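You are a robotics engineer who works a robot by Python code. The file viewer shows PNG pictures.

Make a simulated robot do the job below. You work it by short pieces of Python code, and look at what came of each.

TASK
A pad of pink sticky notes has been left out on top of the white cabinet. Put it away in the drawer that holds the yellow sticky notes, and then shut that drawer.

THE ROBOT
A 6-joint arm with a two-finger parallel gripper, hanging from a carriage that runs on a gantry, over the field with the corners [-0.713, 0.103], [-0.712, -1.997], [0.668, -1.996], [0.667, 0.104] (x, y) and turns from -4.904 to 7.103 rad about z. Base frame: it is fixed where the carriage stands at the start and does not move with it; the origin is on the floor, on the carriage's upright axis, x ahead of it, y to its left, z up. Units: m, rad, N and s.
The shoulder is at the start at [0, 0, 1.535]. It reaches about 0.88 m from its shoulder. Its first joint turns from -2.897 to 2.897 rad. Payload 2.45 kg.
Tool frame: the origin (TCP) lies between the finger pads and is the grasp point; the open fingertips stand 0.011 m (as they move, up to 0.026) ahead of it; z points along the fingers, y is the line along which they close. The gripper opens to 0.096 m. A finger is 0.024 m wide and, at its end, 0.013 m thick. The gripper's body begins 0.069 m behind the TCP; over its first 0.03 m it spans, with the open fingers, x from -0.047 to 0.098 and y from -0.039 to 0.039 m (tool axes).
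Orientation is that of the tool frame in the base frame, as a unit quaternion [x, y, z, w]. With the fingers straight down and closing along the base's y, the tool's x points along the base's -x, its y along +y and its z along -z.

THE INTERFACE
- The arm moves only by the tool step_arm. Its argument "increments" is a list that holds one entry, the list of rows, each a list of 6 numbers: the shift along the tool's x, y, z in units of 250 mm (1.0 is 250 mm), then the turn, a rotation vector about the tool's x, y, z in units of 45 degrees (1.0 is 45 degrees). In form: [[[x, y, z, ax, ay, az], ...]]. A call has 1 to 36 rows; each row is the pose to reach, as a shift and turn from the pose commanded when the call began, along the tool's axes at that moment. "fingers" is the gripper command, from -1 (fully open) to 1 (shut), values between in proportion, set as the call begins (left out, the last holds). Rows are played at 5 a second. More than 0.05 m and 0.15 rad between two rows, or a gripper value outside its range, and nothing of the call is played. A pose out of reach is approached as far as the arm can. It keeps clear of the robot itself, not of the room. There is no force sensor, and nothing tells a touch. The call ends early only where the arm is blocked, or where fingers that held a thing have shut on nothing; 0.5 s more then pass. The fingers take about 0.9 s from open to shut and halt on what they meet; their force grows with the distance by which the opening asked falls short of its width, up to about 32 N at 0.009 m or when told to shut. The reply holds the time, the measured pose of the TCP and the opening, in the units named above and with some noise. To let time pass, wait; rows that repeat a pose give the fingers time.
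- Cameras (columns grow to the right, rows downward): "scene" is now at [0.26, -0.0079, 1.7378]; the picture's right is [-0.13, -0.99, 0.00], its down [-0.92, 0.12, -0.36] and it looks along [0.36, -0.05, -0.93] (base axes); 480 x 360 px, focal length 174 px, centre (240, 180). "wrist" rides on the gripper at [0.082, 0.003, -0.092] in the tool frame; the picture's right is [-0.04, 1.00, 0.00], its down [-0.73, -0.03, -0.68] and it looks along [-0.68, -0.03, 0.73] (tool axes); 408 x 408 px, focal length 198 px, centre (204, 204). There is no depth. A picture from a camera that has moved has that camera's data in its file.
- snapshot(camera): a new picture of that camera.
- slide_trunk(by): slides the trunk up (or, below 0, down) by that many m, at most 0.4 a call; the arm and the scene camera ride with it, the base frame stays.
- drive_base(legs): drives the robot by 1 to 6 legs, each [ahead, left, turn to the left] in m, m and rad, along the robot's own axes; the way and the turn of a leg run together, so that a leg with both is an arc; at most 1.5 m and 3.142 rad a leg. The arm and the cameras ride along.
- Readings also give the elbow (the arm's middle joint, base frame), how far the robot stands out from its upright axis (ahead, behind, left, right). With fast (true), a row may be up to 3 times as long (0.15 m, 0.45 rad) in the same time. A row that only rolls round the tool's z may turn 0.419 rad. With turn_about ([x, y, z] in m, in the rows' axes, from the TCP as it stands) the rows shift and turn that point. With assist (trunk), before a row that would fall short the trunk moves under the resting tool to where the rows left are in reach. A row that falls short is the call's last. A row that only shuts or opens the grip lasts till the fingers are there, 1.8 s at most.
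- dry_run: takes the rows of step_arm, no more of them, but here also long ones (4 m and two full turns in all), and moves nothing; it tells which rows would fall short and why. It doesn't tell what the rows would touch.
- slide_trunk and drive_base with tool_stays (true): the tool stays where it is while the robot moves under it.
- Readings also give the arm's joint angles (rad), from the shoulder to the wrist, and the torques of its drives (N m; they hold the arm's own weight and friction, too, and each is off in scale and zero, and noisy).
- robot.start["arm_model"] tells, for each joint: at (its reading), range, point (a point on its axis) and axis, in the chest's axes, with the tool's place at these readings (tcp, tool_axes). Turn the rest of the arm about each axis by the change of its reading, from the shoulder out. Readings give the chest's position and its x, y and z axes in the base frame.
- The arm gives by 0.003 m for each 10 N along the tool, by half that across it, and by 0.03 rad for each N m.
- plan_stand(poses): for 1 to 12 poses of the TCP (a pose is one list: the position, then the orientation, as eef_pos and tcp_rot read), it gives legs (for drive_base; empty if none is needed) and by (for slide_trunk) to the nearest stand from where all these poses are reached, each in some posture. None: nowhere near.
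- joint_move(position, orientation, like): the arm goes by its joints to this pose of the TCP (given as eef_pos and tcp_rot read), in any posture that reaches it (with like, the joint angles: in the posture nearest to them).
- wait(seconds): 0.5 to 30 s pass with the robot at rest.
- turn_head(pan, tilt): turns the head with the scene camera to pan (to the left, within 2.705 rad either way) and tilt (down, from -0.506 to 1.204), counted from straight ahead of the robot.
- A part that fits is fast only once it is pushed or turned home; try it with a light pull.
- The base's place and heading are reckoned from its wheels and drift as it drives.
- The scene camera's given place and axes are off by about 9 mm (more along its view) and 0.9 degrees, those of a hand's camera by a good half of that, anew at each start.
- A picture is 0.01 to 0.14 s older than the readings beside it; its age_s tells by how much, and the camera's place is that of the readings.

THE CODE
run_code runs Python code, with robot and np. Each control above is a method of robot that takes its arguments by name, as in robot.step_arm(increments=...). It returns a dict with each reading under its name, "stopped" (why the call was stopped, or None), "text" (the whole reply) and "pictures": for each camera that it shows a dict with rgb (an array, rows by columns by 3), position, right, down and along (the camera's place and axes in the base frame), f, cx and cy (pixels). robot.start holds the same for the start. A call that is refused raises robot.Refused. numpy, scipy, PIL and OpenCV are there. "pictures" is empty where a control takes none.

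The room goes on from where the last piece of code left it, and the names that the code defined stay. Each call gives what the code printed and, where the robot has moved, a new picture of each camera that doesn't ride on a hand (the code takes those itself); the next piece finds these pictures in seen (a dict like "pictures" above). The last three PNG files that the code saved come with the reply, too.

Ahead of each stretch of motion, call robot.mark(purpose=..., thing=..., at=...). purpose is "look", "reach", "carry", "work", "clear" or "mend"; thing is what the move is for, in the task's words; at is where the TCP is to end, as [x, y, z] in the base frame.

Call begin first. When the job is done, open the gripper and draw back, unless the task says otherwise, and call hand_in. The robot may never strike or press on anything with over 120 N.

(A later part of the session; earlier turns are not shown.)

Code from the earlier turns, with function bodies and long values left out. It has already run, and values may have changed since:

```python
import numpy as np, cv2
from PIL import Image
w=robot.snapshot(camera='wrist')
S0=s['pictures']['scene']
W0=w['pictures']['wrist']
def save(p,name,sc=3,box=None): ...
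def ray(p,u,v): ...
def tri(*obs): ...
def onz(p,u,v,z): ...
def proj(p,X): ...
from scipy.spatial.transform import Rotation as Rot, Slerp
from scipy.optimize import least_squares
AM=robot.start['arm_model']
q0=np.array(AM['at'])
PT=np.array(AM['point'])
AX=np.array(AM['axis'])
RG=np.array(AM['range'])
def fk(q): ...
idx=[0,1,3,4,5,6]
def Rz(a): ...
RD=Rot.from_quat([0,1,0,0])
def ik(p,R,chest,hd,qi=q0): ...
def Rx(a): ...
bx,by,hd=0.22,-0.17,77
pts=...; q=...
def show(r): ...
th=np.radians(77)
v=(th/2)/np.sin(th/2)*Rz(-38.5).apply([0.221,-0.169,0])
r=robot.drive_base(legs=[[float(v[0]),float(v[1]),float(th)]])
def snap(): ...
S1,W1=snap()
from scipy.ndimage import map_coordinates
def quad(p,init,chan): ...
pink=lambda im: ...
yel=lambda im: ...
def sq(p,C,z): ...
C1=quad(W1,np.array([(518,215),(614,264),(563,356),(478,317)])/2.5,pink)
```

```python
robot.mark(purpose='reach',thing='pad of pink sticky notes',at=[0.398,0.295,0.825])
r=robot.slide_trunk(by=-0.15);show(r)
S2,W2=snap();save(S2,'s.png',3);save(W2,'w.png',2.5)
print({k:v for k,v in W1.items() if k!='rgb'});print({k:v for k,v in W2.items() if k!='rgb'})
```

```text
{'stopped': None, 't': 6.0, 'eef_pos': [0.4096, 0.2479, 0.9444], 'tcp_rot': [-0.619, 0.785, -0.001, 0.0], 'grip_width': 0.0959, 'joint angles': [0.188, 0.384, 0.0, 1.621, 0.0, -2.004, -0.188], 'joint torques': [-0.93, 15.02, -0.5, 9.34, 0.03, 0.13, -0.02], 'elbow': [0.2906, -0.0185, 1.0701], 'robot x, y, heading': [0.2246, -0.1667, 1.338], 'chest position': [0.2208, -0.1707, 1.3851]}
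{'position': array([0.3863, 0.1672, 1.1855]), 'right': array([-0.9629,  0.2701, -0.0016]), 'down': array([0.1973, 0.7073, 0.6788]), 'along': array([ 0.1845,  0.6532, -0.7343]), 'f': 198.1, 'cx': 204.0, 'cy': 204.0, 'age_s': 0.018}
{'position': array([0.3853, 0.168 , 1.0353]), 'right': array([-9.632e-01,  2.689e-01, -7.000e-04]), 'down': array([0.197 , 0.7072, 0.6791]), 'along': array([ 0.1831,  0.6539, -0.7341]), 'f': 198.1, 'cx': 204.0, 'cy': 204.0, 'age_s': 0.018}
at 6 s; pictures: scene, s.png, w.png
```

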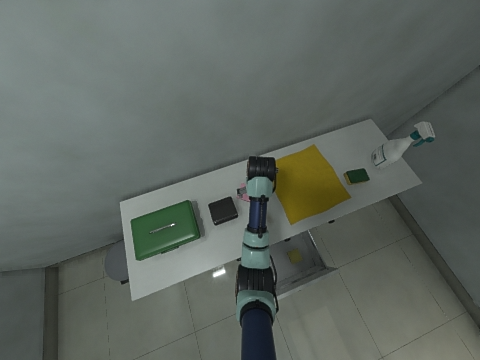

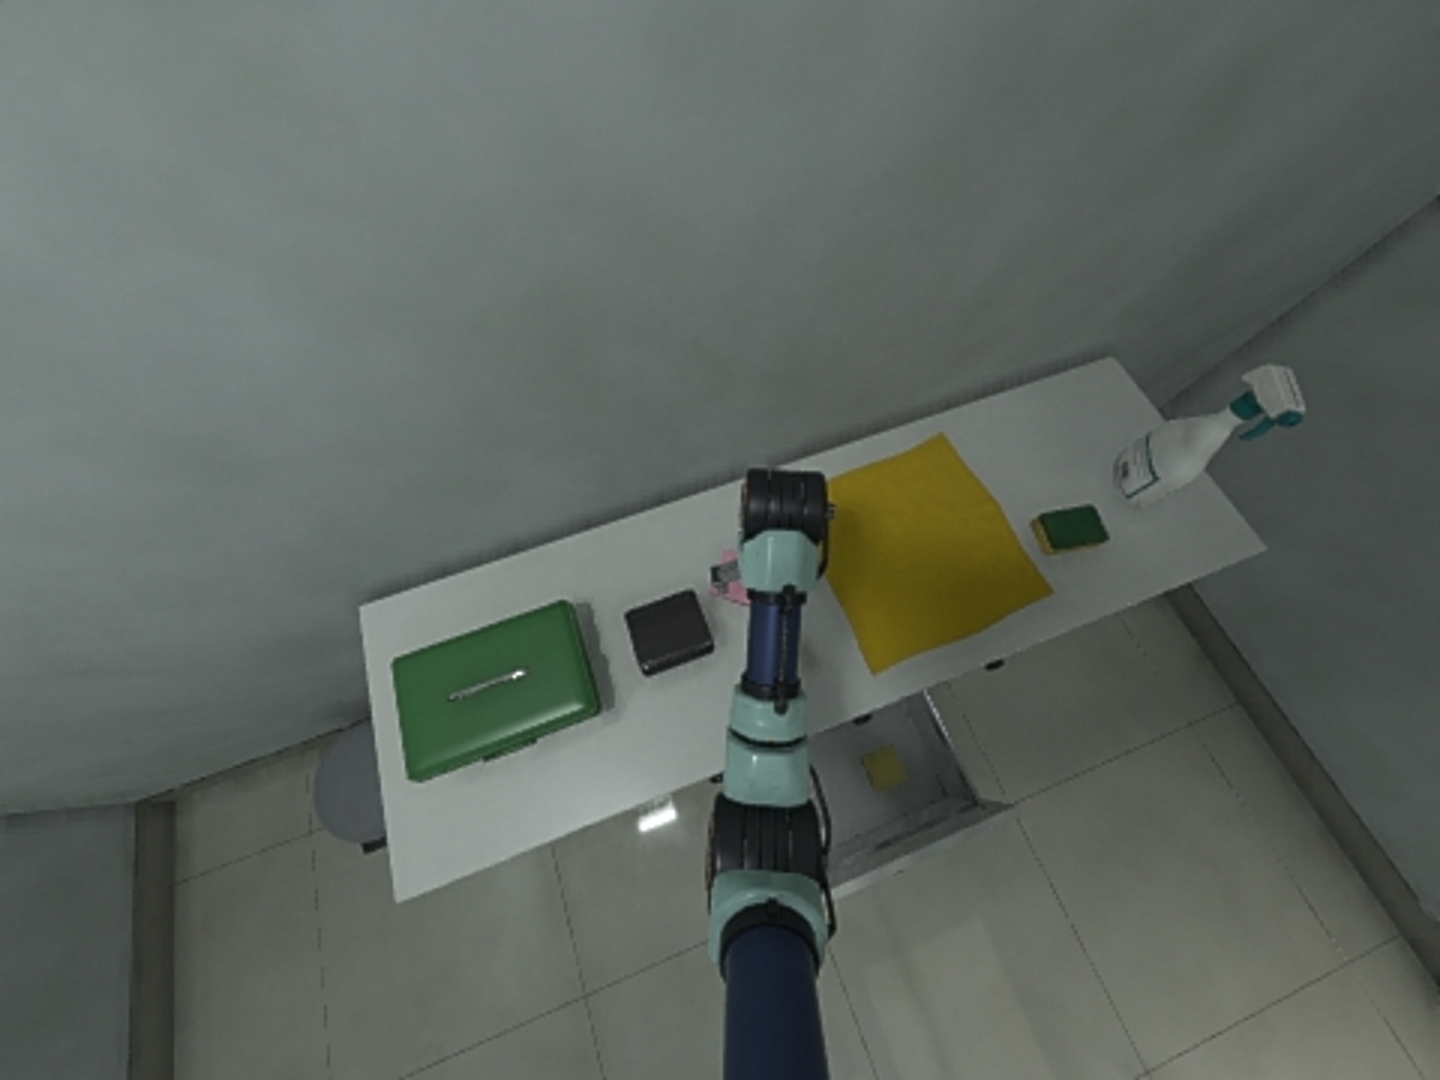

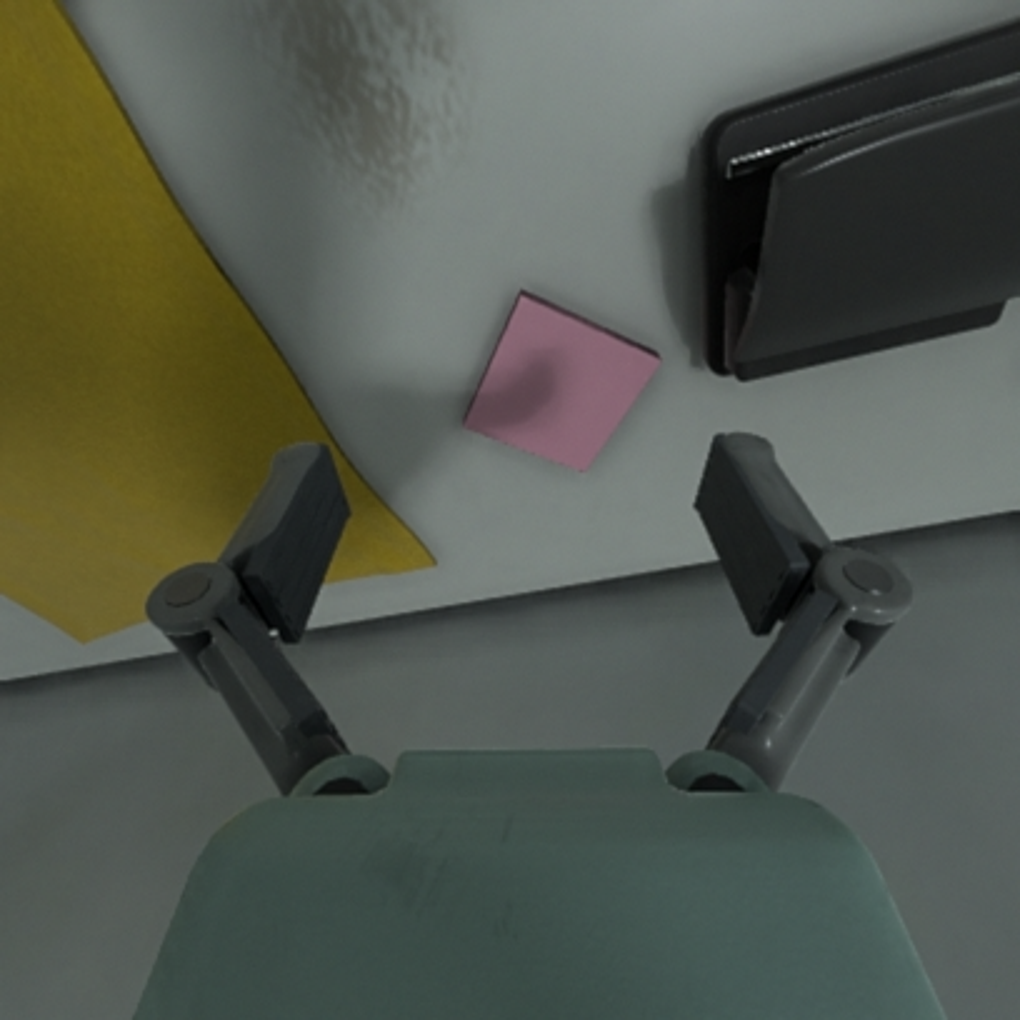

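```python
C2=quad(W2,np.array([(521,292),(662,360),(586,472),(464,425)])/2.5,pink);print(C2)
for a,b in zip(C1,C2): print(tri((W1,*a),(W2,*b)))
for z in (0.81,0.815,0.82): sq(W1,C1,z);sq(W2,C2,z)
T=lambda a,b:tri((W1,a[0]/2.5,a[1]/2.5),(W2,b[0]/2.5,b[1]/2.5))
print('cloth',T((454,443),(437,566)),T((173,520),(85,643)))
print('punch handle corner',T((662,122),(778,172)),'base corner',T((638,100),(712,122)),'rear',T((662,273),(742,379)),T((826,226),(1000,320)))
save(W2,'a.png',8,(175,100,295,200));save(W1,'b.png',6,(235,0,375,120));save(W2,'c.png',6,(258,0,408,165))
```

```text
[[208.74288989 116.40742998]
 [265.66889427 143.44806658]
 [234.01266802 189.16611408]
 [184.35874462 170.7508121 ]]
(array([0.4028, 0.2462, 0.802 ]), [0.001, 0.001])
(array([0.344 , 0.2921, 0.8116]), [0.0008, 0.0008])
(array([0.3926, 0.3528, 0.8092]), [0.0009, 0.0009])
(array([0.4522, 0.3048, 0.8067]), [0.0008, 0.0008])
0.81 [0.3985 0.2982 0.81  ] [0.0762 0.077  0.0767 0.0765] [50.5 50.6 50.1 50.2]
0.81 [0.3966 0.2979 0.81  ] [0.0761 0.0769 0.0766 0.0772] [49.9 50.7 50.1 50.3]
0.815 [0.3983 0.2964 0.815 ] [0.0752 0.076  0.0757 0.0756] [50.4 50.6 50.1 50.3]
0.815 [0.3964 0.2951 0.815 ] [0.0744 0.0752 0.0749 0.0756] [49.8 50.6 50.1 50.3]
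0.82 [0.3982 0.2947 0.82  ] [0.0743 0.0749 0.0746 0.0745] [50.5 50.5 50.2 50.3]
0.82 [0.3961 0.2922 0.82  ] [0.0728 0.0735 0.0732 0.0737] [50.  50.6 50.2 50.3]
cloth (array([0.5079, 0.4102, 0.8055]), [0.0012, 0.0012]) (array([0.8346, 0.4257, 0.8026]), [0.0013, 0.0013])
punch handle corner (array([0.3196, 0.2125, 0.8682]), [0.0004, 0.0004]) base corner (array([0.3187, 0.2072, 0.8025]), [0.0007, 0.0007]) rear (array([0.3175, 0.2968, 0.8379]), [0.0016, 0.0016]) (array([0.2187, 0.2963, 0.8389]), [0.0004, 0.0004])
at 6 s; pictures: a.png, b.png, c.png
```

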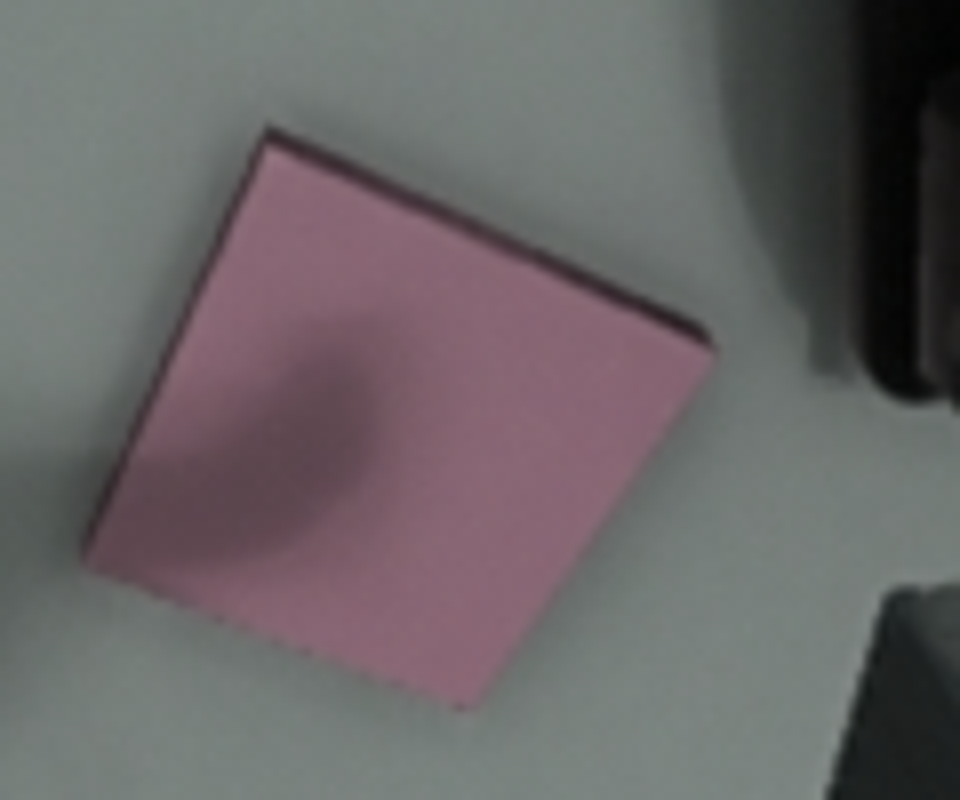

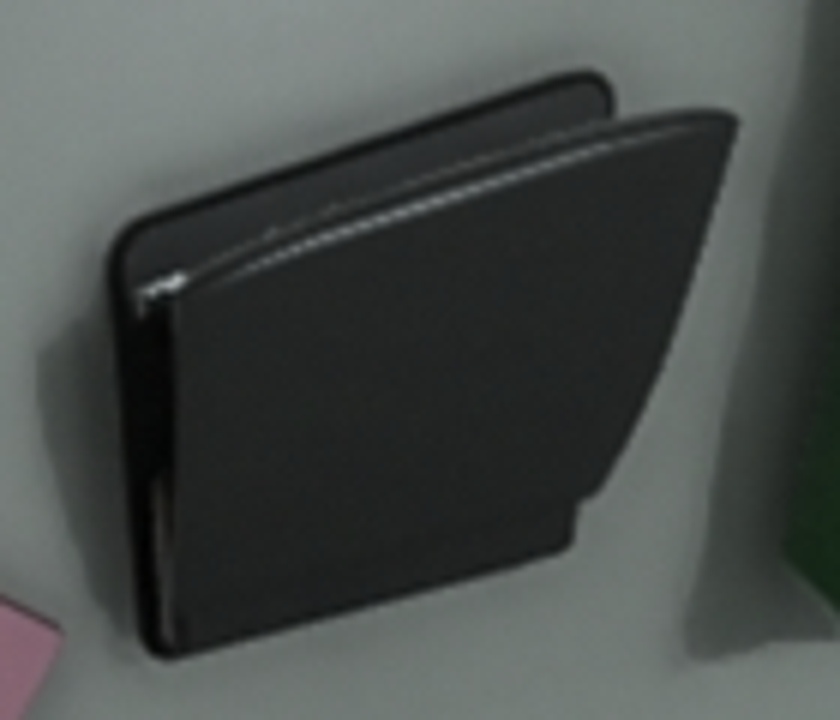

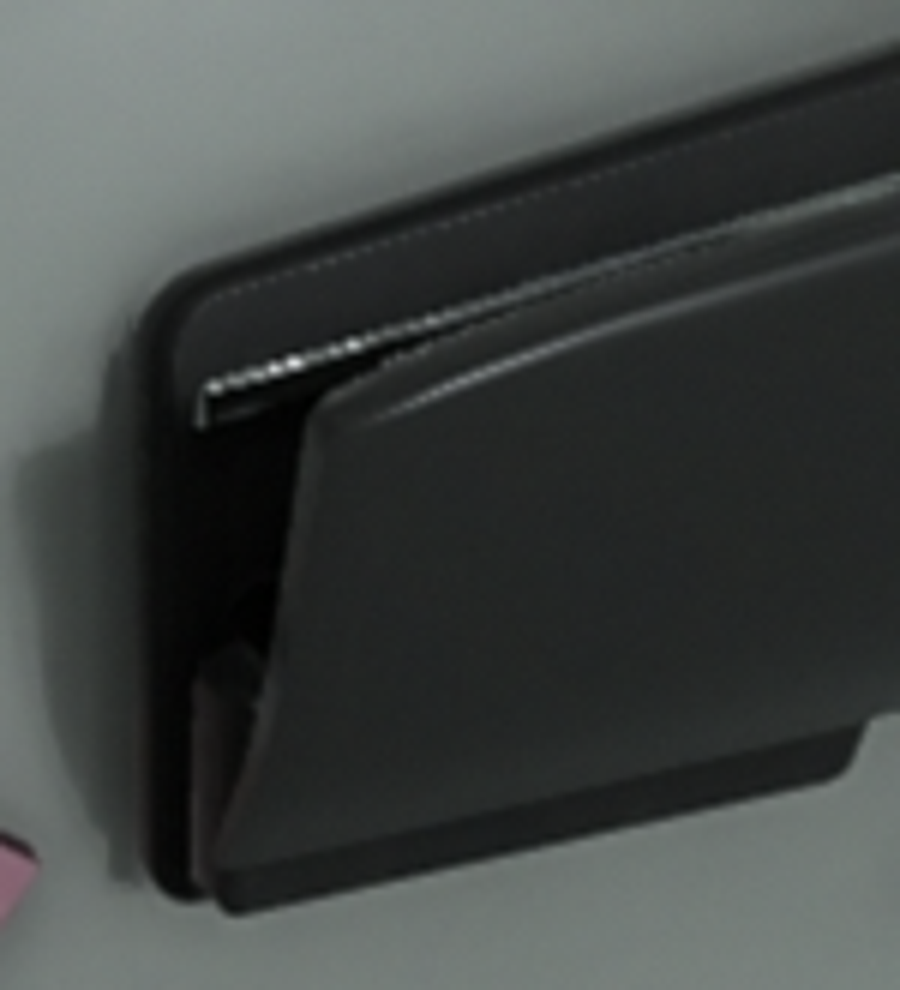

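```python
def totool(p,r):
    R=Rot.from_quat(r['tcp_rot']).inv();q=dict(p)
    q['position']=R.apply(np.array(p['position'])-r['eef_pos'])
    for k in('right','down','along'):q[k]=R.apply(p[k])
    return q
WT=totool(W0,w);print({k:v for k,v in WT.items() if k!='rgb'})
from PIL import ImageDraw
def ov(p,name,sc,box,pts,gam=0.6):
    a=(255*(np.asarray(p['rgb'])/255.)**gam).astype(np.uint8)
    im=Image.fromarray(a).crop(box);im=im.resize((int(im.width*sc),int(im.height*sc)),Image.BICUBIC);d=ImageDraw.Draw(im)
    for X in pts:
        u,v=(proj(p,X)-box[:2])*sc;d.ellipse([u-3,v-3,u+3,v+3],fill='red')
    im.save(name)
pts=[(x,y,z) for x in(-.012,.012) for y in (-.048,.048) for z in (0.011,-0.027)]
for X in pts:print(X,proj(WT,X).round(1))
ov(WT,'a.png',10,(55,165,155,270),pts);ov(WT,'b.png',10,(268,165,368,270),pts)
```

```text
Traceback (most recent call last):
  File "code9", line 6, in <module>
    WT=totool(W0,w);print({k:v for k,v in WT.items() if k!='rgb'})
  File "code9", line 2, in totool
    R=Rot.from_quat(r['tcp_rot']).inv();q=dict(p)
                    ~^^^^^^^^^^^
KeyError: 'tcp_rot'
at 6 s; pictures: none, as the robot has not moved
```

```python
WT=totool(W0,robot.start);print({k:v for k,v in WT.items() if k!='rgb'})
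WT['position']=np.array([0.082,0.0027,-0.092])
from PIL import ImageDraw
def ov(p,name,sc,box,pts,gam=0.6):
    a=(255*(np.asarray(p['rgb'])/255.)**gam).astype(np.uint8)
    im=Image.fromarray(a).crop(box);im=im.resize((int(im.width*sc),int(im.height*sc)),Image.BICUBIC);d=ImageDraw.Draw(im)
    for X in pts:
        u,v=(proj(p,X)-box[:2])*sc;d.ellipse([u-3,v-3,u+3,v+3],fill='red')
    im.save(name)
pts=[(x,y,z) for x in(-.012,.012) for y in (-.048,.048) for z in (0.011,-0.027)]
for X in pts:print(X,proj(WT,X).round(1))
ov(WT,'a.png',10,(55,165,155,270),pts);ov(WT,'b.png',10,(268,165,368,270),pts)
```

```text
{'position': array([ 0.0824,  0.0015, -0.0918]), 'right': array([-4.050e-02,  9.992e-01, -4.000e-04]), 'down': array([-0.7329, -0.03  , -0.6797]), 'along': array([-0.6792, -0.0272,  0.7335]), 'f': 198.1, 'cx': 204.0, 'cy': 204.0, 'age_s': 0.018}
(-0.012, -0.048, 0.011) [138.  204.6]
(-0.012, -0.048, -0.027) [121.7 250. ]
(-0.012, 0.048, 0.011) [274.3 200.5]
(-0.012, 0.048, -0.027) [292.1 245.9]
(0.012, -0.048, 0.011) [127.8 176.6]
(0.012, -0.048, -0.027) [105.9 221.7]
(0.012, 0.048, 0.011) [282.1 171.4]
(0.012, 0.048, -0.027) [305.3 216.1]
at 6 s; pictures: a.png, b.png
```

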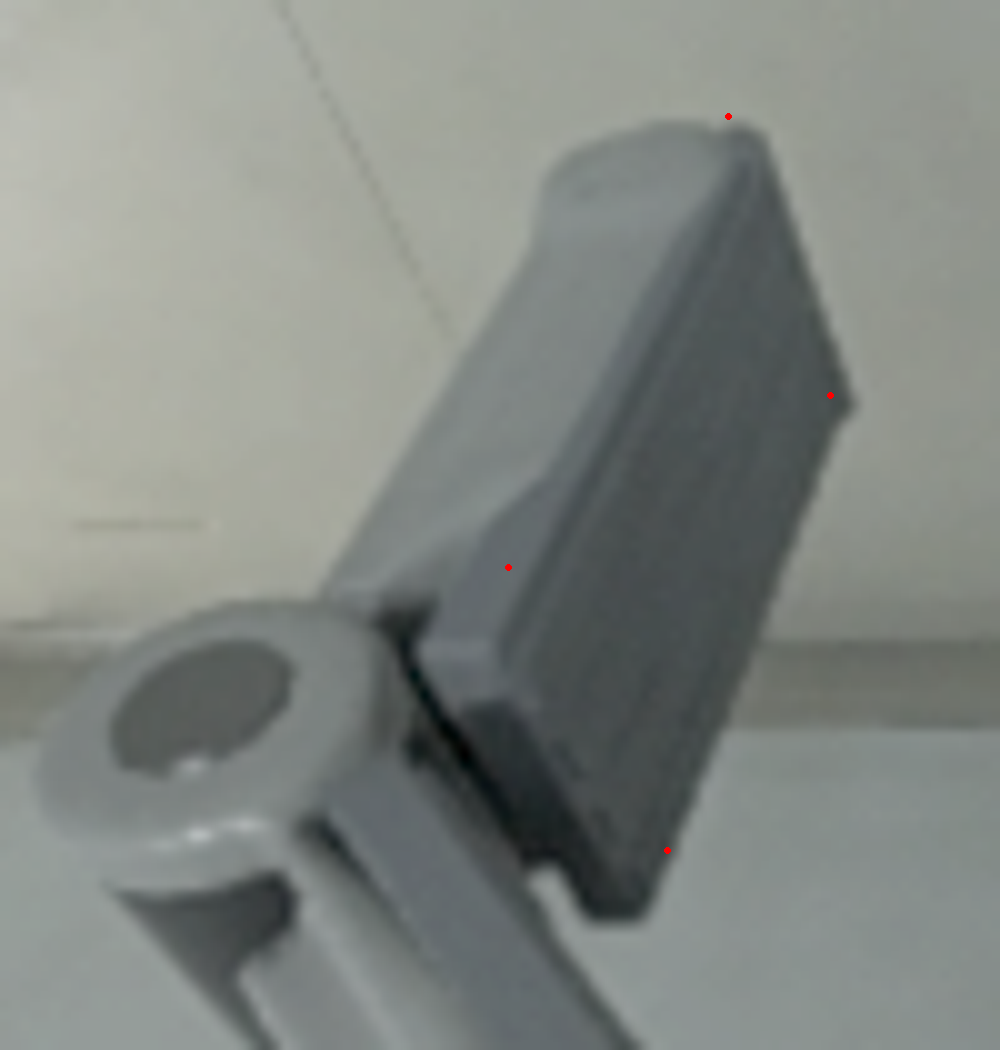

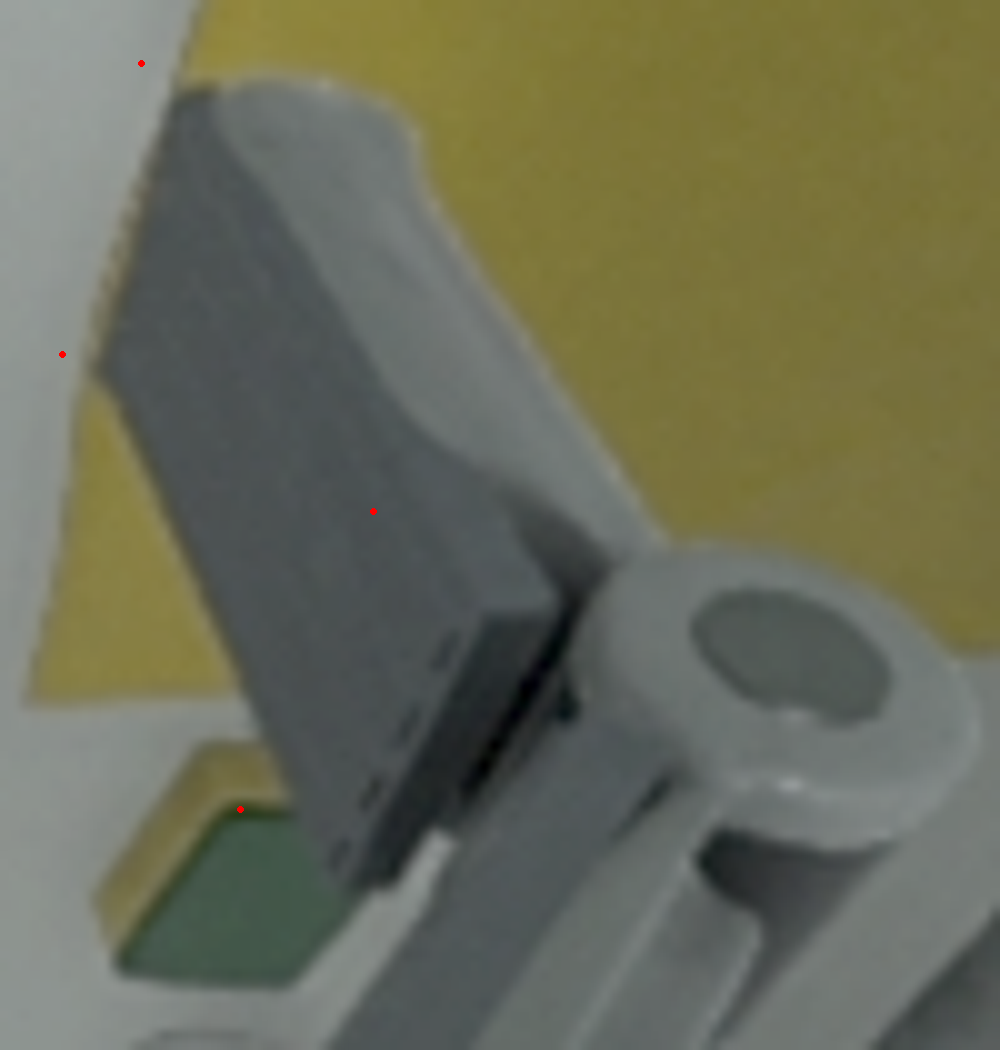

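```python
def fixw(p):
    q=dict(p);q['position']=np.array(p['position'])-0.0022*np.array(p['right'])-0.001*np.array(p['down']);return q
from scipy.interpolate import CubicSpline, PchipInterpolator
cmdP=np.array([0.409,0.248,0.9425]);cmdR=Rz(76.55)*RD
def torows(Ps,Rs):
    return [[*map(float,cmdR.inv().apply(p-cmdP)/0.25),*map(float,(cmdR.inv()*R).as_rotvec()/(np.pi/4))] for p,R in zip(Ps,Rs)]
def path(wps,n):
    Ps=np.array([cmdP]+[np.array(w[0],float) for w in wps]);Rs=Rot.concatenate([cmdR]+[w[1] for w in wps])
    d=np.linalg.norm(np.diff(Ps,axis=0),axis=1)+0.15*(Rs[:-1].inv()*Rs[1:]).magnitude()+1e-6
    s=np.r_[0,np.cumsum(d)];s/=s[-1];t=np.arange(1,n+1)/n;u=np.clip(t*t*(3-2*t),0,1)
    return PchipInterpolator(s,Ps)(u),Slerp(s,Rs)(u)
def go(wps,n,fingers=None,dry=False,**kw):
    global cmdP,cmdR
    Ps,Rs=path(wps,n);rows=torows(Ps,Rs)
    if dry: return robot.dry_run(increments=[rows])
    if fingers is not None: kw['fingers']=fingers
    r=robot.step_arm(increments=[rows],**kw);cmdP,cmdR=Ps[-1],Rs[-1];print(r['text']);print('cmd',cmdP.round(4),cmdR.as_quat().round(3));return r
RG1=Rz(50.3)*RD
sq(fixw(W2),C2,0.8095)
wp=[((0.3985,0.297,0.852),RG1)]
print(go(wp,7,dry=True)['text'])
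r=go(wp,7)
S3,W3=snap();W3=fixw(W3);save(W3,'w.png',2.5)
```

```text
0.8095 [0.3985 0.2965 0.8095] [0.076  0.0769 0.0765 0.0771] [50.  50.6 50.1 50.3]
every row is in reach
t: 7.9
eef_pos: [0.3984, 0.296, 0.853]
tcp_rot: [-0.428, 0.904, -0.004, 0.0]
grip_width: 0.0959
joint angles: [0.127, 0.471, 0.0, 1.18, -0.003, -1.656, 0.326]
joint torques: [-1.05, 16.87, -0.45, 9.77, 0.02, 0.06, -0.08]
elbow: [0.2874, 0.0133, 1.0857]
joints allow a turn about the tool's z of: [2.618, -3.316]
trunk travel left (down, up): [-0.338, 0.264]
robot x, y, heading: [0.2246, -0.1667, 1.338]
stands out: [0.544, 0.094, 0.109, 0.129]
chest position: [0.2207, -0.1708, 1.3851]
chest axes: [[0.2322, 0.9727, -0.0001], [-0.9727, 0.2322, 0.0], [0.0001, 0.0001, 1.0]]
head pan, tilt: [-0.131, 1.201]
cmd [0.3985 0.297  0.852 ] [-0.425  0.905  0.     0.   ]
at 8 s; pictures: scene, w.png
```

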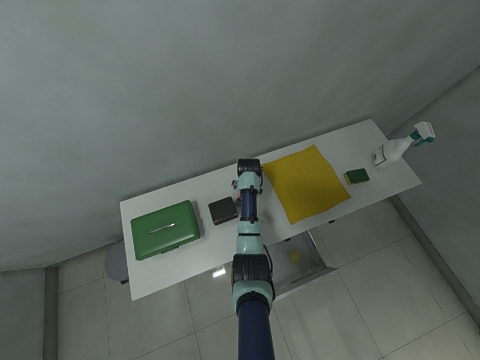

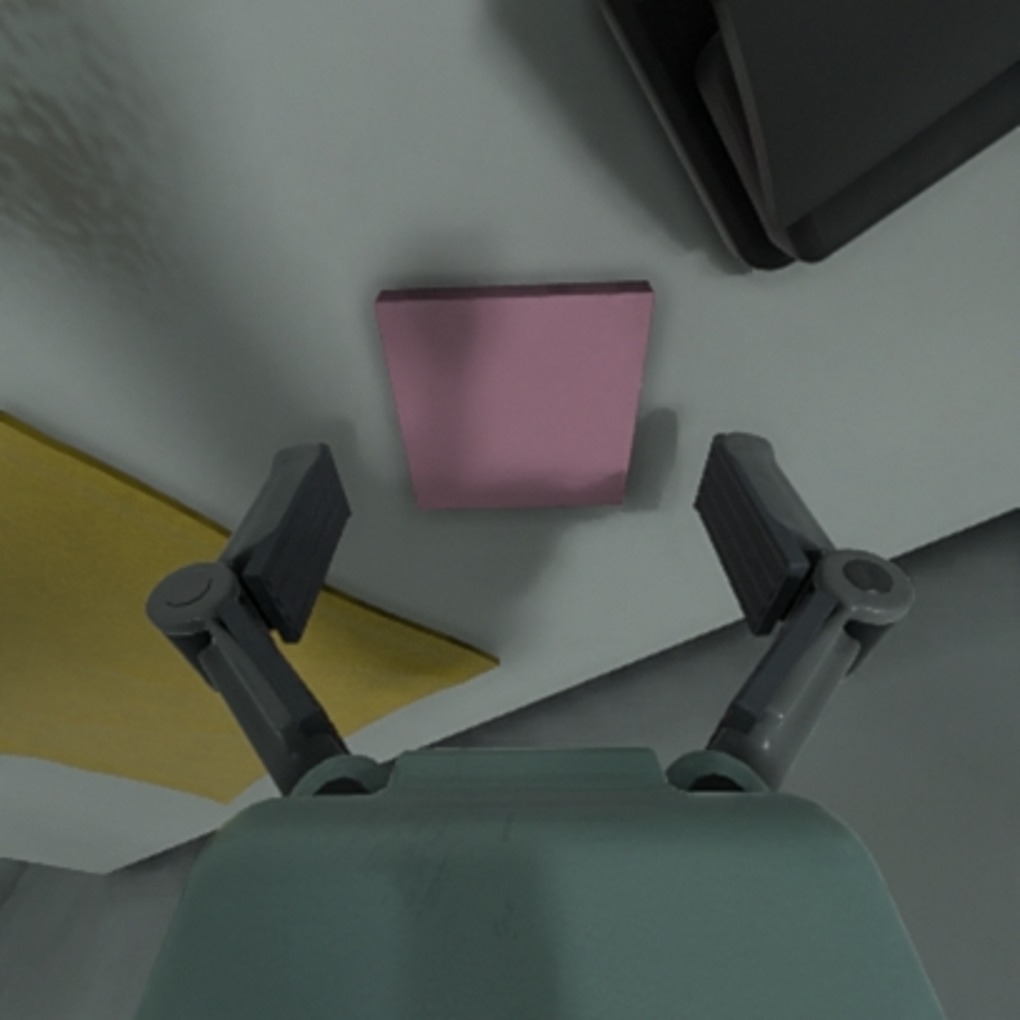

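```python
C3=quad(W3,np.array([(375,303),(655,293),(623,503),(418,510)])/2.5,pink);print(C3)
for a,b,c in zip(C1,C2,C3): print(tri((fixw(W1),*a),(fixw(W2),*b),(W3,*c)))
for z in (0.807,0.81,0.813): P3=sq(W3,C3,z)
print('cloth',tri((fixw(W1),454/2.5,443/2.5),(fixw(W2),437/2.5,566/2.5),(W3,500/2.5,665/2.5)))
print(np.asarray(W3['rgb'])[108:126,200:210].mean(1).round())
print(onz(W3,205,119,0.81),[onz(W3,205,114,z) for z in (0.803,0.801,0.799)])
print(W3['position'], fk(np.array(r['joint angles']))[0][2]+r['chest position'][2])
save(W3,'a.png',8,(140,100,275,215))
```

```text
[[149.02529064 119.88280089]
 [262.15003983 116.84853014]
 [249.30969835 201.80506427]
 [167.25866521 203.93015016]]
(array([0.4043, 0.243 , 0.8079]), [0.0012, 0.0011, 0.0004])
(array([0.3464, 0.2896, 0.8128]), [0.001, 0.0008, 0.0008])
(array([0.3948, 0.3521, 0.8065]), [0.0007, 0.0014, 0.0012])
(array([0.4539, 0.3026, 0.8069]), [0.0008, 0.001, 0.0007])
0.807 [0.4    0.2965 0.807 ] [0.0757 0.076  0.0763 0.077 ] [49.9 50.7 50.6 50.3]
0.81 [0.3988 0.2951 0.81  ] [0.074  0.0743 0.0747 0.0752] [49.9 50.8 50.6 50.2]
0.813 [0.3975 0.2936 0.813 ] [0.0723 0.0726 0.0728 0.0736] [49.9 50.7 50.6 50.3]
cloth (array([0.5105, 0.4098, 0.8031]), [0.001, 0.0016, 0.0008])
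[[106. 110. 108.]
 [102. 106. 104.]
 [ 98. 102. 100.]
 [ 95.  99.  98.]
 [ 96.  98.  97.]
 [ 94.  93.  93.]
 [ 64.  57.  59.]
 [ 59.  46.  51.]
 [ 65.  49.  56.]
 [ 66.  48.  56.]
 [ 80.  58.  66.]
 [118.  90. 101.]
 [130.  98. 110.]
 [130.  98. 110.]
 [129.  96. 109.]
 [129.  97. 109.]
 [129.  97. 109.]
 [128.  96. 109.]]
[0.3753 0.2664 0.81  ] [array([0.3748, 0.2658, 0.803 ]), array([0.3752, 0.2663, 0.801 ]), array([0.3757, 0.2668, 0.799 ])]
[0.34405592 0.23148446 0.94323556] 0.8525890472280988
at 8 s; pictures: a.png
```

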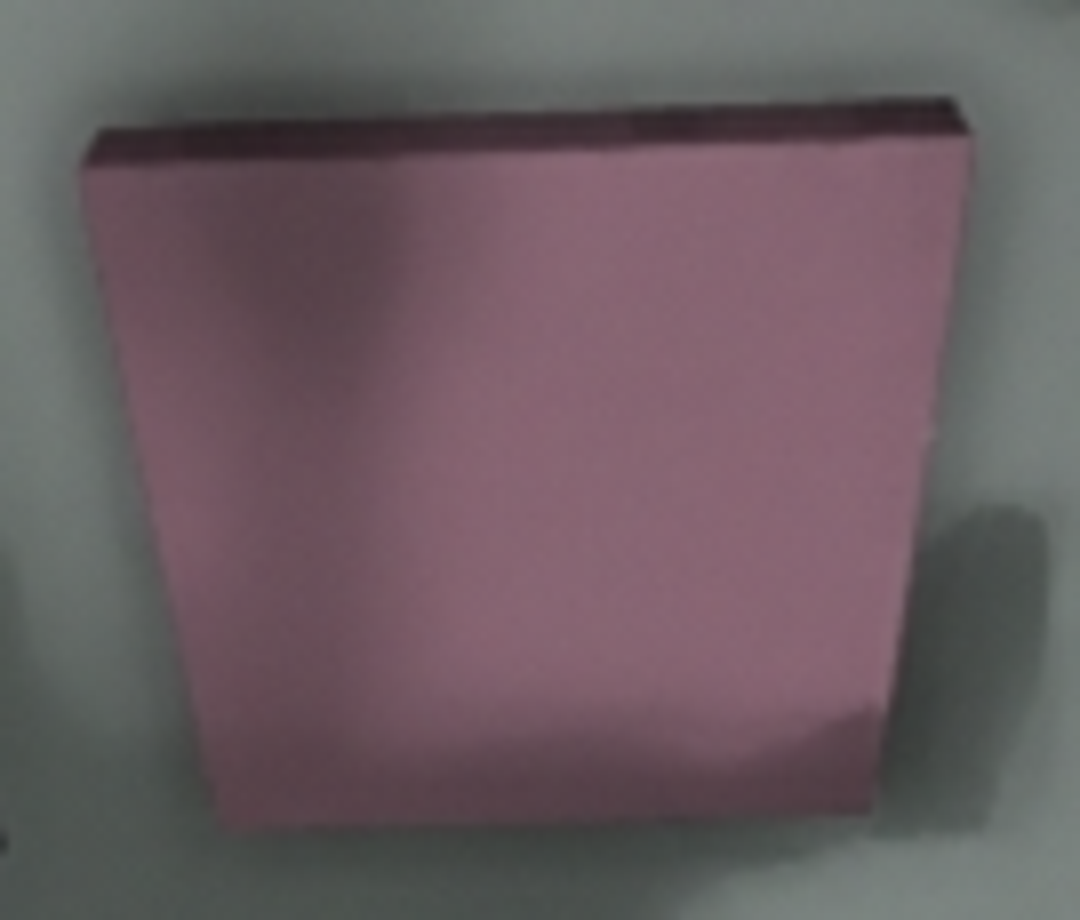

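```python
robot.mark(purpose='reach',thing='pad of pink sticky notes',at=[0.3995,0.297,0.8185])
r=go([((0.3995,0.297,0.8185),RG1)],4)
r=go([((0.3995,0.297,0.8185),RG1)],1,fingers=1.0)
S4,W4=snap();W4=fixw(W4);r4=r;save(W4,'w.png',2.5)
```

```text
t: 9.1
eef_pos: [0.3983, 0.2963, 0.8183]
tcp_rot: [-0.423, 0.906, -0.001, 0.002]
grip_width: 0.0959
joint angles: [0.129, 0.482, 0.0, 1.052, -0.003, -1.532, 0.333]
joint torques: [-0.97, 16.31, -0.12, 9.76, 0.02, 0.0, -0.03]
elbow: [0.2901, 0.0124, 1.0885]
joints allow a turn about the tool's z of: [2.618, -3.316]
trunk travel left (down, up): [-0.338, 0.264]
robot x, y, heading: [0.2246, -0.1667, 1.338]
stands out: [0.544, 0.094, 0.109, 0.13]
chest position: [0.2208, -0.1707, 1.3851]
chest axes: [[0.2322, 0.9727, 0.0], [-0.9727, 0.2322, 0.0], [0.0, 0.0, 1.0]]
head pan, tilt: [-0.131, 1.201]
cmd [0.3995 0.297  0.8185] [-0.425  0.905  0.     0.   ]
t: 10.3
eef_pos: [0.3981, 0.2965, 0.8187]
tcp_rot: [-0.423, 0.906, 0.0, 0.002]
grip_width: 0.0764
joint angles: [0.129, 0.482, 0.0, 1.056, -0.002, -1.534, 0.332]
joint torques: [-0.44, 16.7, -0.23, 9.76, -0.01, 0.09, -0.03]
elbow: [0.2901, 0.0124, 1.0885]
joints allow a turn about the tool's z of: [2.618, -3.316]
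trunk travel left (down, up): [-0.338, 0.264]
robot x, y, heading: [0.2246, -0.1667, 1.338]
stands out: [0.544, 0.094, 0.109, 0.12]
chest position: [0.2208, -0.1707, 1.3851]
chest axes: [[0.2322, 0.9727, 0.0], [-0.9727, 0.2322, 0.0], [0.0, 0.0, 1.0]]
head pan, tilt: [-0.131, 1.201]
cmd [0.3995 0.297  0.8185] [-0.425  0.905  0.     0.   ]
at 10 s; pictures: scene, w.png
```

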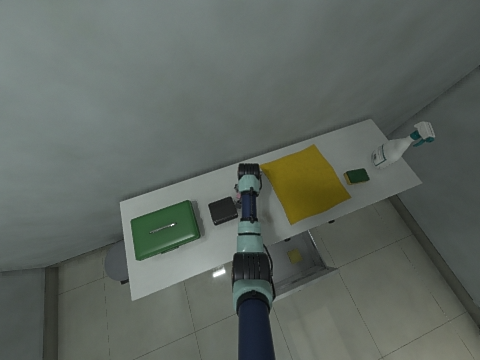

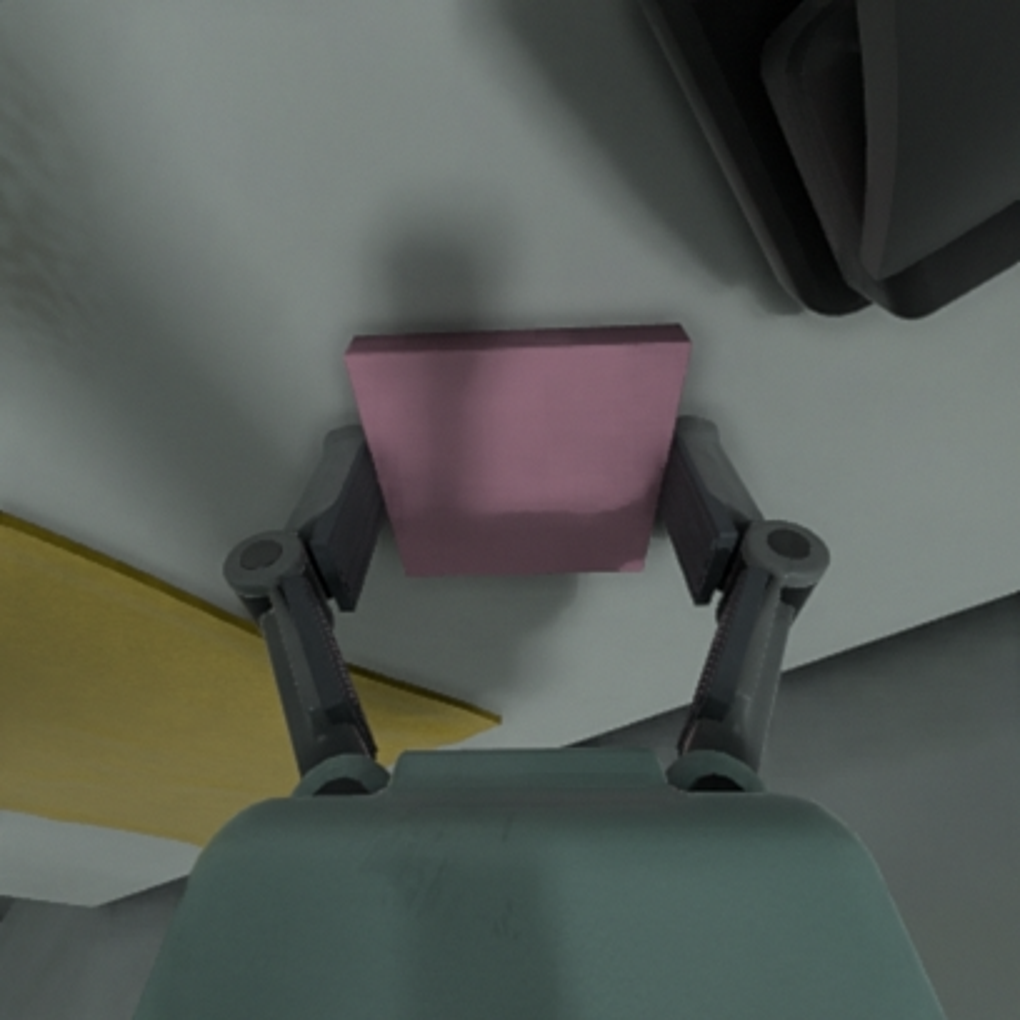

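```python
robot.mark(purpose='carry',thing='pad of pink sticky notes',at=[0.48,-0.08,0.38])
wp=[((0.403,0.290,0.858),Rz(49)*RD),((0.428,0.19,0.876),Rz(36)*RD),((0.455,0.04,0.872),Rz(16)*RD),((0.472,-0.065,0.84),Rz(3)*RD),((0.475,-0.08,0.77),RD),((0.475,-0.08,0.72),RD)]
d=go(wp,20,dry=True);print(d['text'])
if 'every row' in d['text']:
    r=go(wp,20)
    S5,W5=snap();W5=fixw(W5);save(W5,'w.png',2.5);save(S5,'s.png',3)
```

```text
every row is in reach
t: 14.8
eef_pos: [0.4749, -0.0789, 0.7207]
tcp_rot: [-0.002, 1.0, -0.002, 0.002]
grip_width: 0.0764
joint angles: [0.993, -0.173, 0.0, 1.573, -0.003, -1.4, 0.342]
joint torques: [-0.74, 5.84, -0.36, 8.96, 0.03, 0.11, -0.06]
elbow: [0.1961, -0.1795, 1.0309]
joints allow a turn about the tool's z of: [2.618, -3.316]
trunk travel left (down, up): [-0.338, 0.264]
robot x, y, heading: [0.2246, -0.1667, 1.338]
stands out: [0.284, 0.095, 0.109, 0.277]
chest position: [0.2207, -0.1707, 1.3851]
chest axes: [[0.2322, 0.9727, 0.0], [-0.9727, 0.2322, 0.0], [0.0, 0.0, 1.0]]
head pan, tilt: [-0.131, 1.201]
cmd [ 0.475 -0.08   0.72 ] [0. 1. 0. 0.]
at 15 s; pictures: scene, w.png, s.png
```

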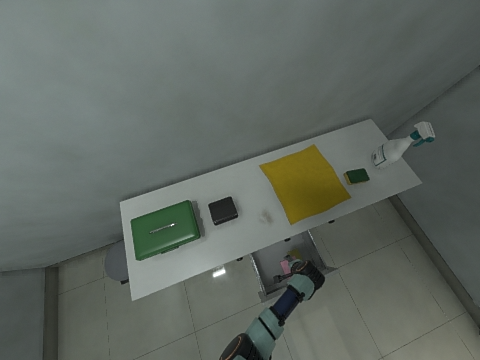

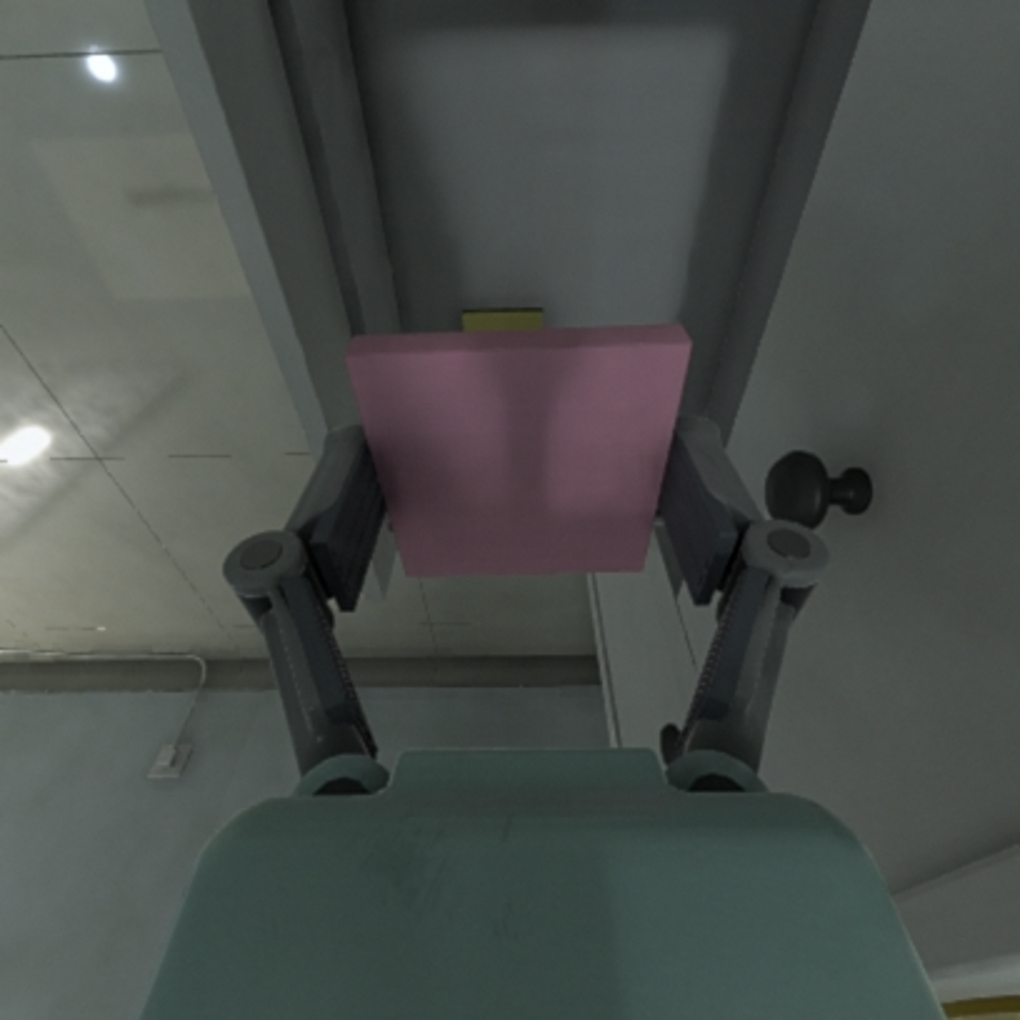

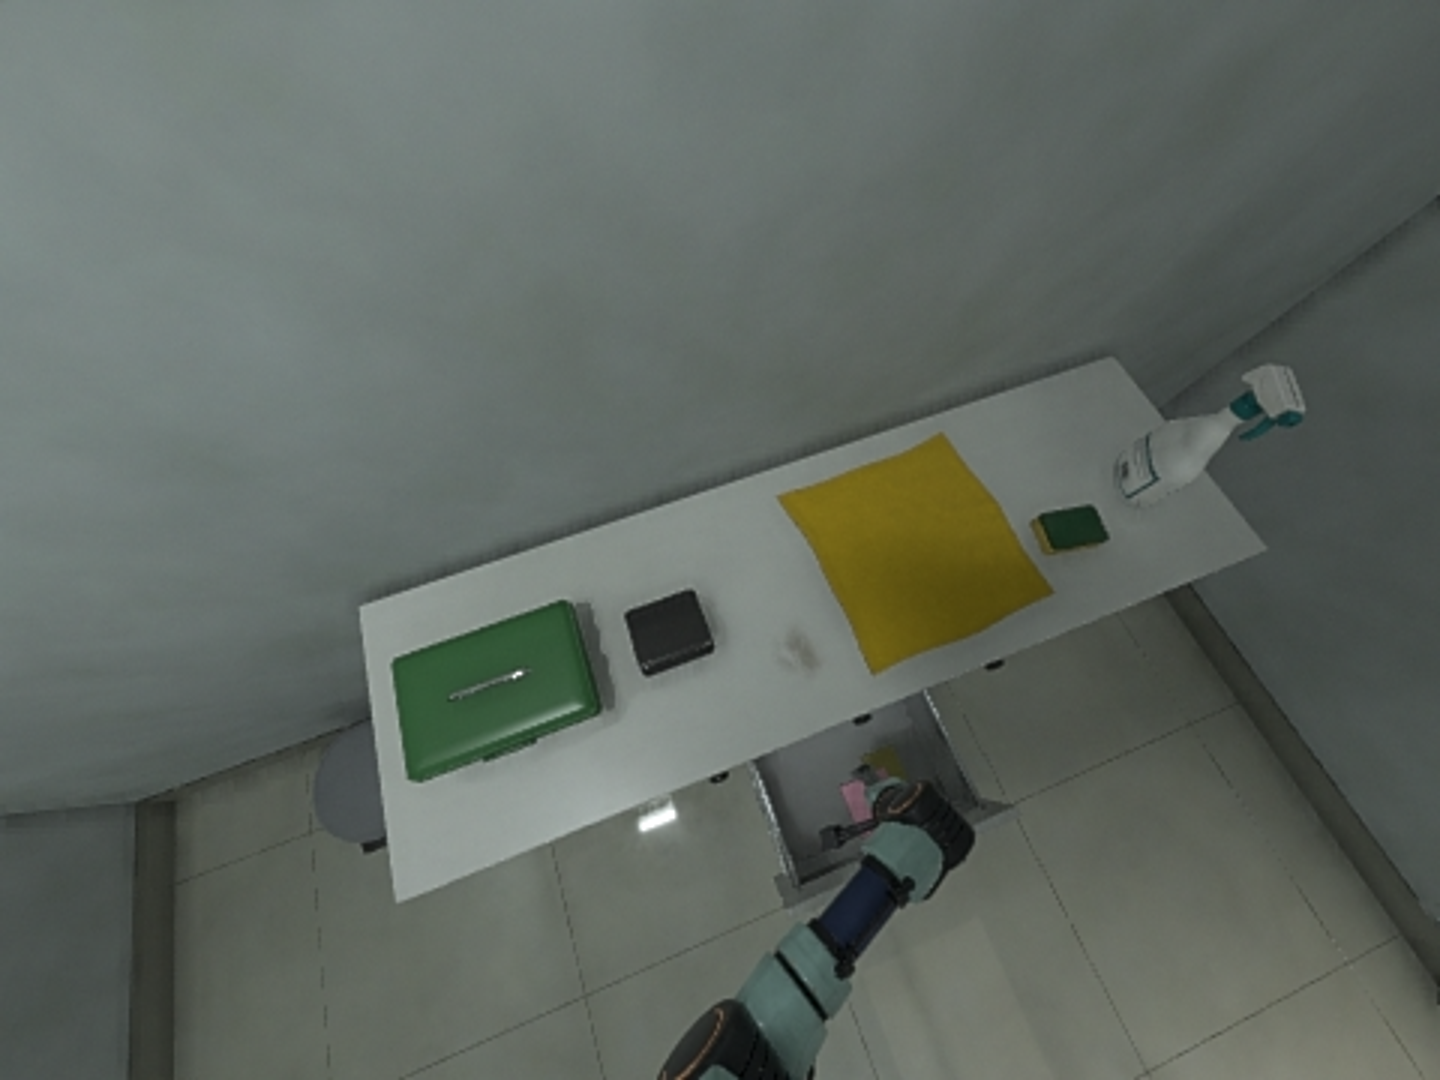

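```python
W0f=fixw(W0)
T=lambda a,b:tri((W0f,a[0]/2.5,a[1]/2.5),(W5,b[0]/2.5,b[1]/2.5))
print('yel',T((485,237),(462,313)),T((535,234.5),(543,311)))
print('knob',T((634,268),(797,489)),'base',T((657,267),(853,490)))
print('front top far',T((432,410),(383,598)))
for z in (0.35,0.37,0.39): a,b=onz(W5,462/2.5,313/2.5,z),onz(W5,543/2.5,311/2.5,z);print(z,a,b,np.linalg.norm(a-b))
for z in (0.55,0.58): print('panel',[onz(W5,u/2.5,v/2.5,z) for u,v in [(143,0),(310,450),(190,0),(328,430)]])
print('floor edges',[onz(W5,u/2.5,v/2.5,0.35) for u,v in [(347,0),(400,325),(818,0),(708,410)]])
ov(W5,'a.png',12,(170,105,235,145),[]);ov(S5,'b.png',10,(240,220,345,315),[]);ov(W5,'c.png',2.5,(0,0,408,408),[])
q=np.array(r['joint angles'])
for p,zs in [((0.475,-0.08,0.45),1.115),((0.48,-0.08,0.36),1.115)]:
    q,e,pts=ik(p,RD,np.array([0.2207,-0.1707,zs]),76.57,q);print(q.round(2),round(e,4),'elbow',pts[3].round(3),'wrist',pts[5].round(3))
```

```text
yel (array([ 0.5783, -0.1343,  0.3251]), [0.0012, 0.0012]) (array([ 0.5783, -0.0557,  0.326 ]), [0.0007, 0.0007])
knob (array([0.5316, 0.0336, 0.6518]), [0.0013, 0.0013]) base (array([0.5311, 0.0559, 0.6538]), [0.001, 0.001])
front top far (array([ 0.7661, -0.2182,  0.5236]), [0.0032, 0.0032])
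0.35 [ 0.5683 -0.1325  0.35  ] [ 0.5691 -0.0576  0.35  ] 0.0749042722413081
0.37 [ 0.5606 -0.1303  0.37  ] [ 0.5614 -0.0586  0.37  ] 0.07170446290155168
0.39 [ 0.5529 -0.128   0.39  ] [ 0.5536 -0.0596  0.39  ] 0.06840358177756484
panel [array([ 0.3731, -0.2154,  0.55  ]), array([ 0.5759, -0.2171,  0.55  ]), array([ 0.3738, -0.1981,  0.55  ]), array([ 0.5611, -0.2011,  0.55  ])]
panel [array([ 0.3752, -0.1999,  0.58  ]), array([ 0.5547, -0.2014,  0.58  ]), array([ 0.3758, -0.1846,  0.58  ]), array([ 0.5416, -0.1872,  0.58  ])]
floor edges [array([ 0.3638, -0.1865,  0.35  ]), array([ 0.5774, -0.1921,  0.35  ]), array([0.3749, 0.1186, 0.35  ]), array([0.6804, 0.1193, 0.35  ])]
[ 0.99 -0.17  0.    1.57 -0.   -1.4   0.34] 0.0 elbow [ 0.199 -0.178  0.76 ] wrist [ 0.475 -0.08   0.672]
[ 1.   -0.03  0.    1.1  -0.   -1.07  0.34] 0.0 elbow [ 0.245 -0.162  0.76 ] wrist [ 0.48  -0.08   0.582]
at 15 s; pictures: a.png, b.png, c.png
```

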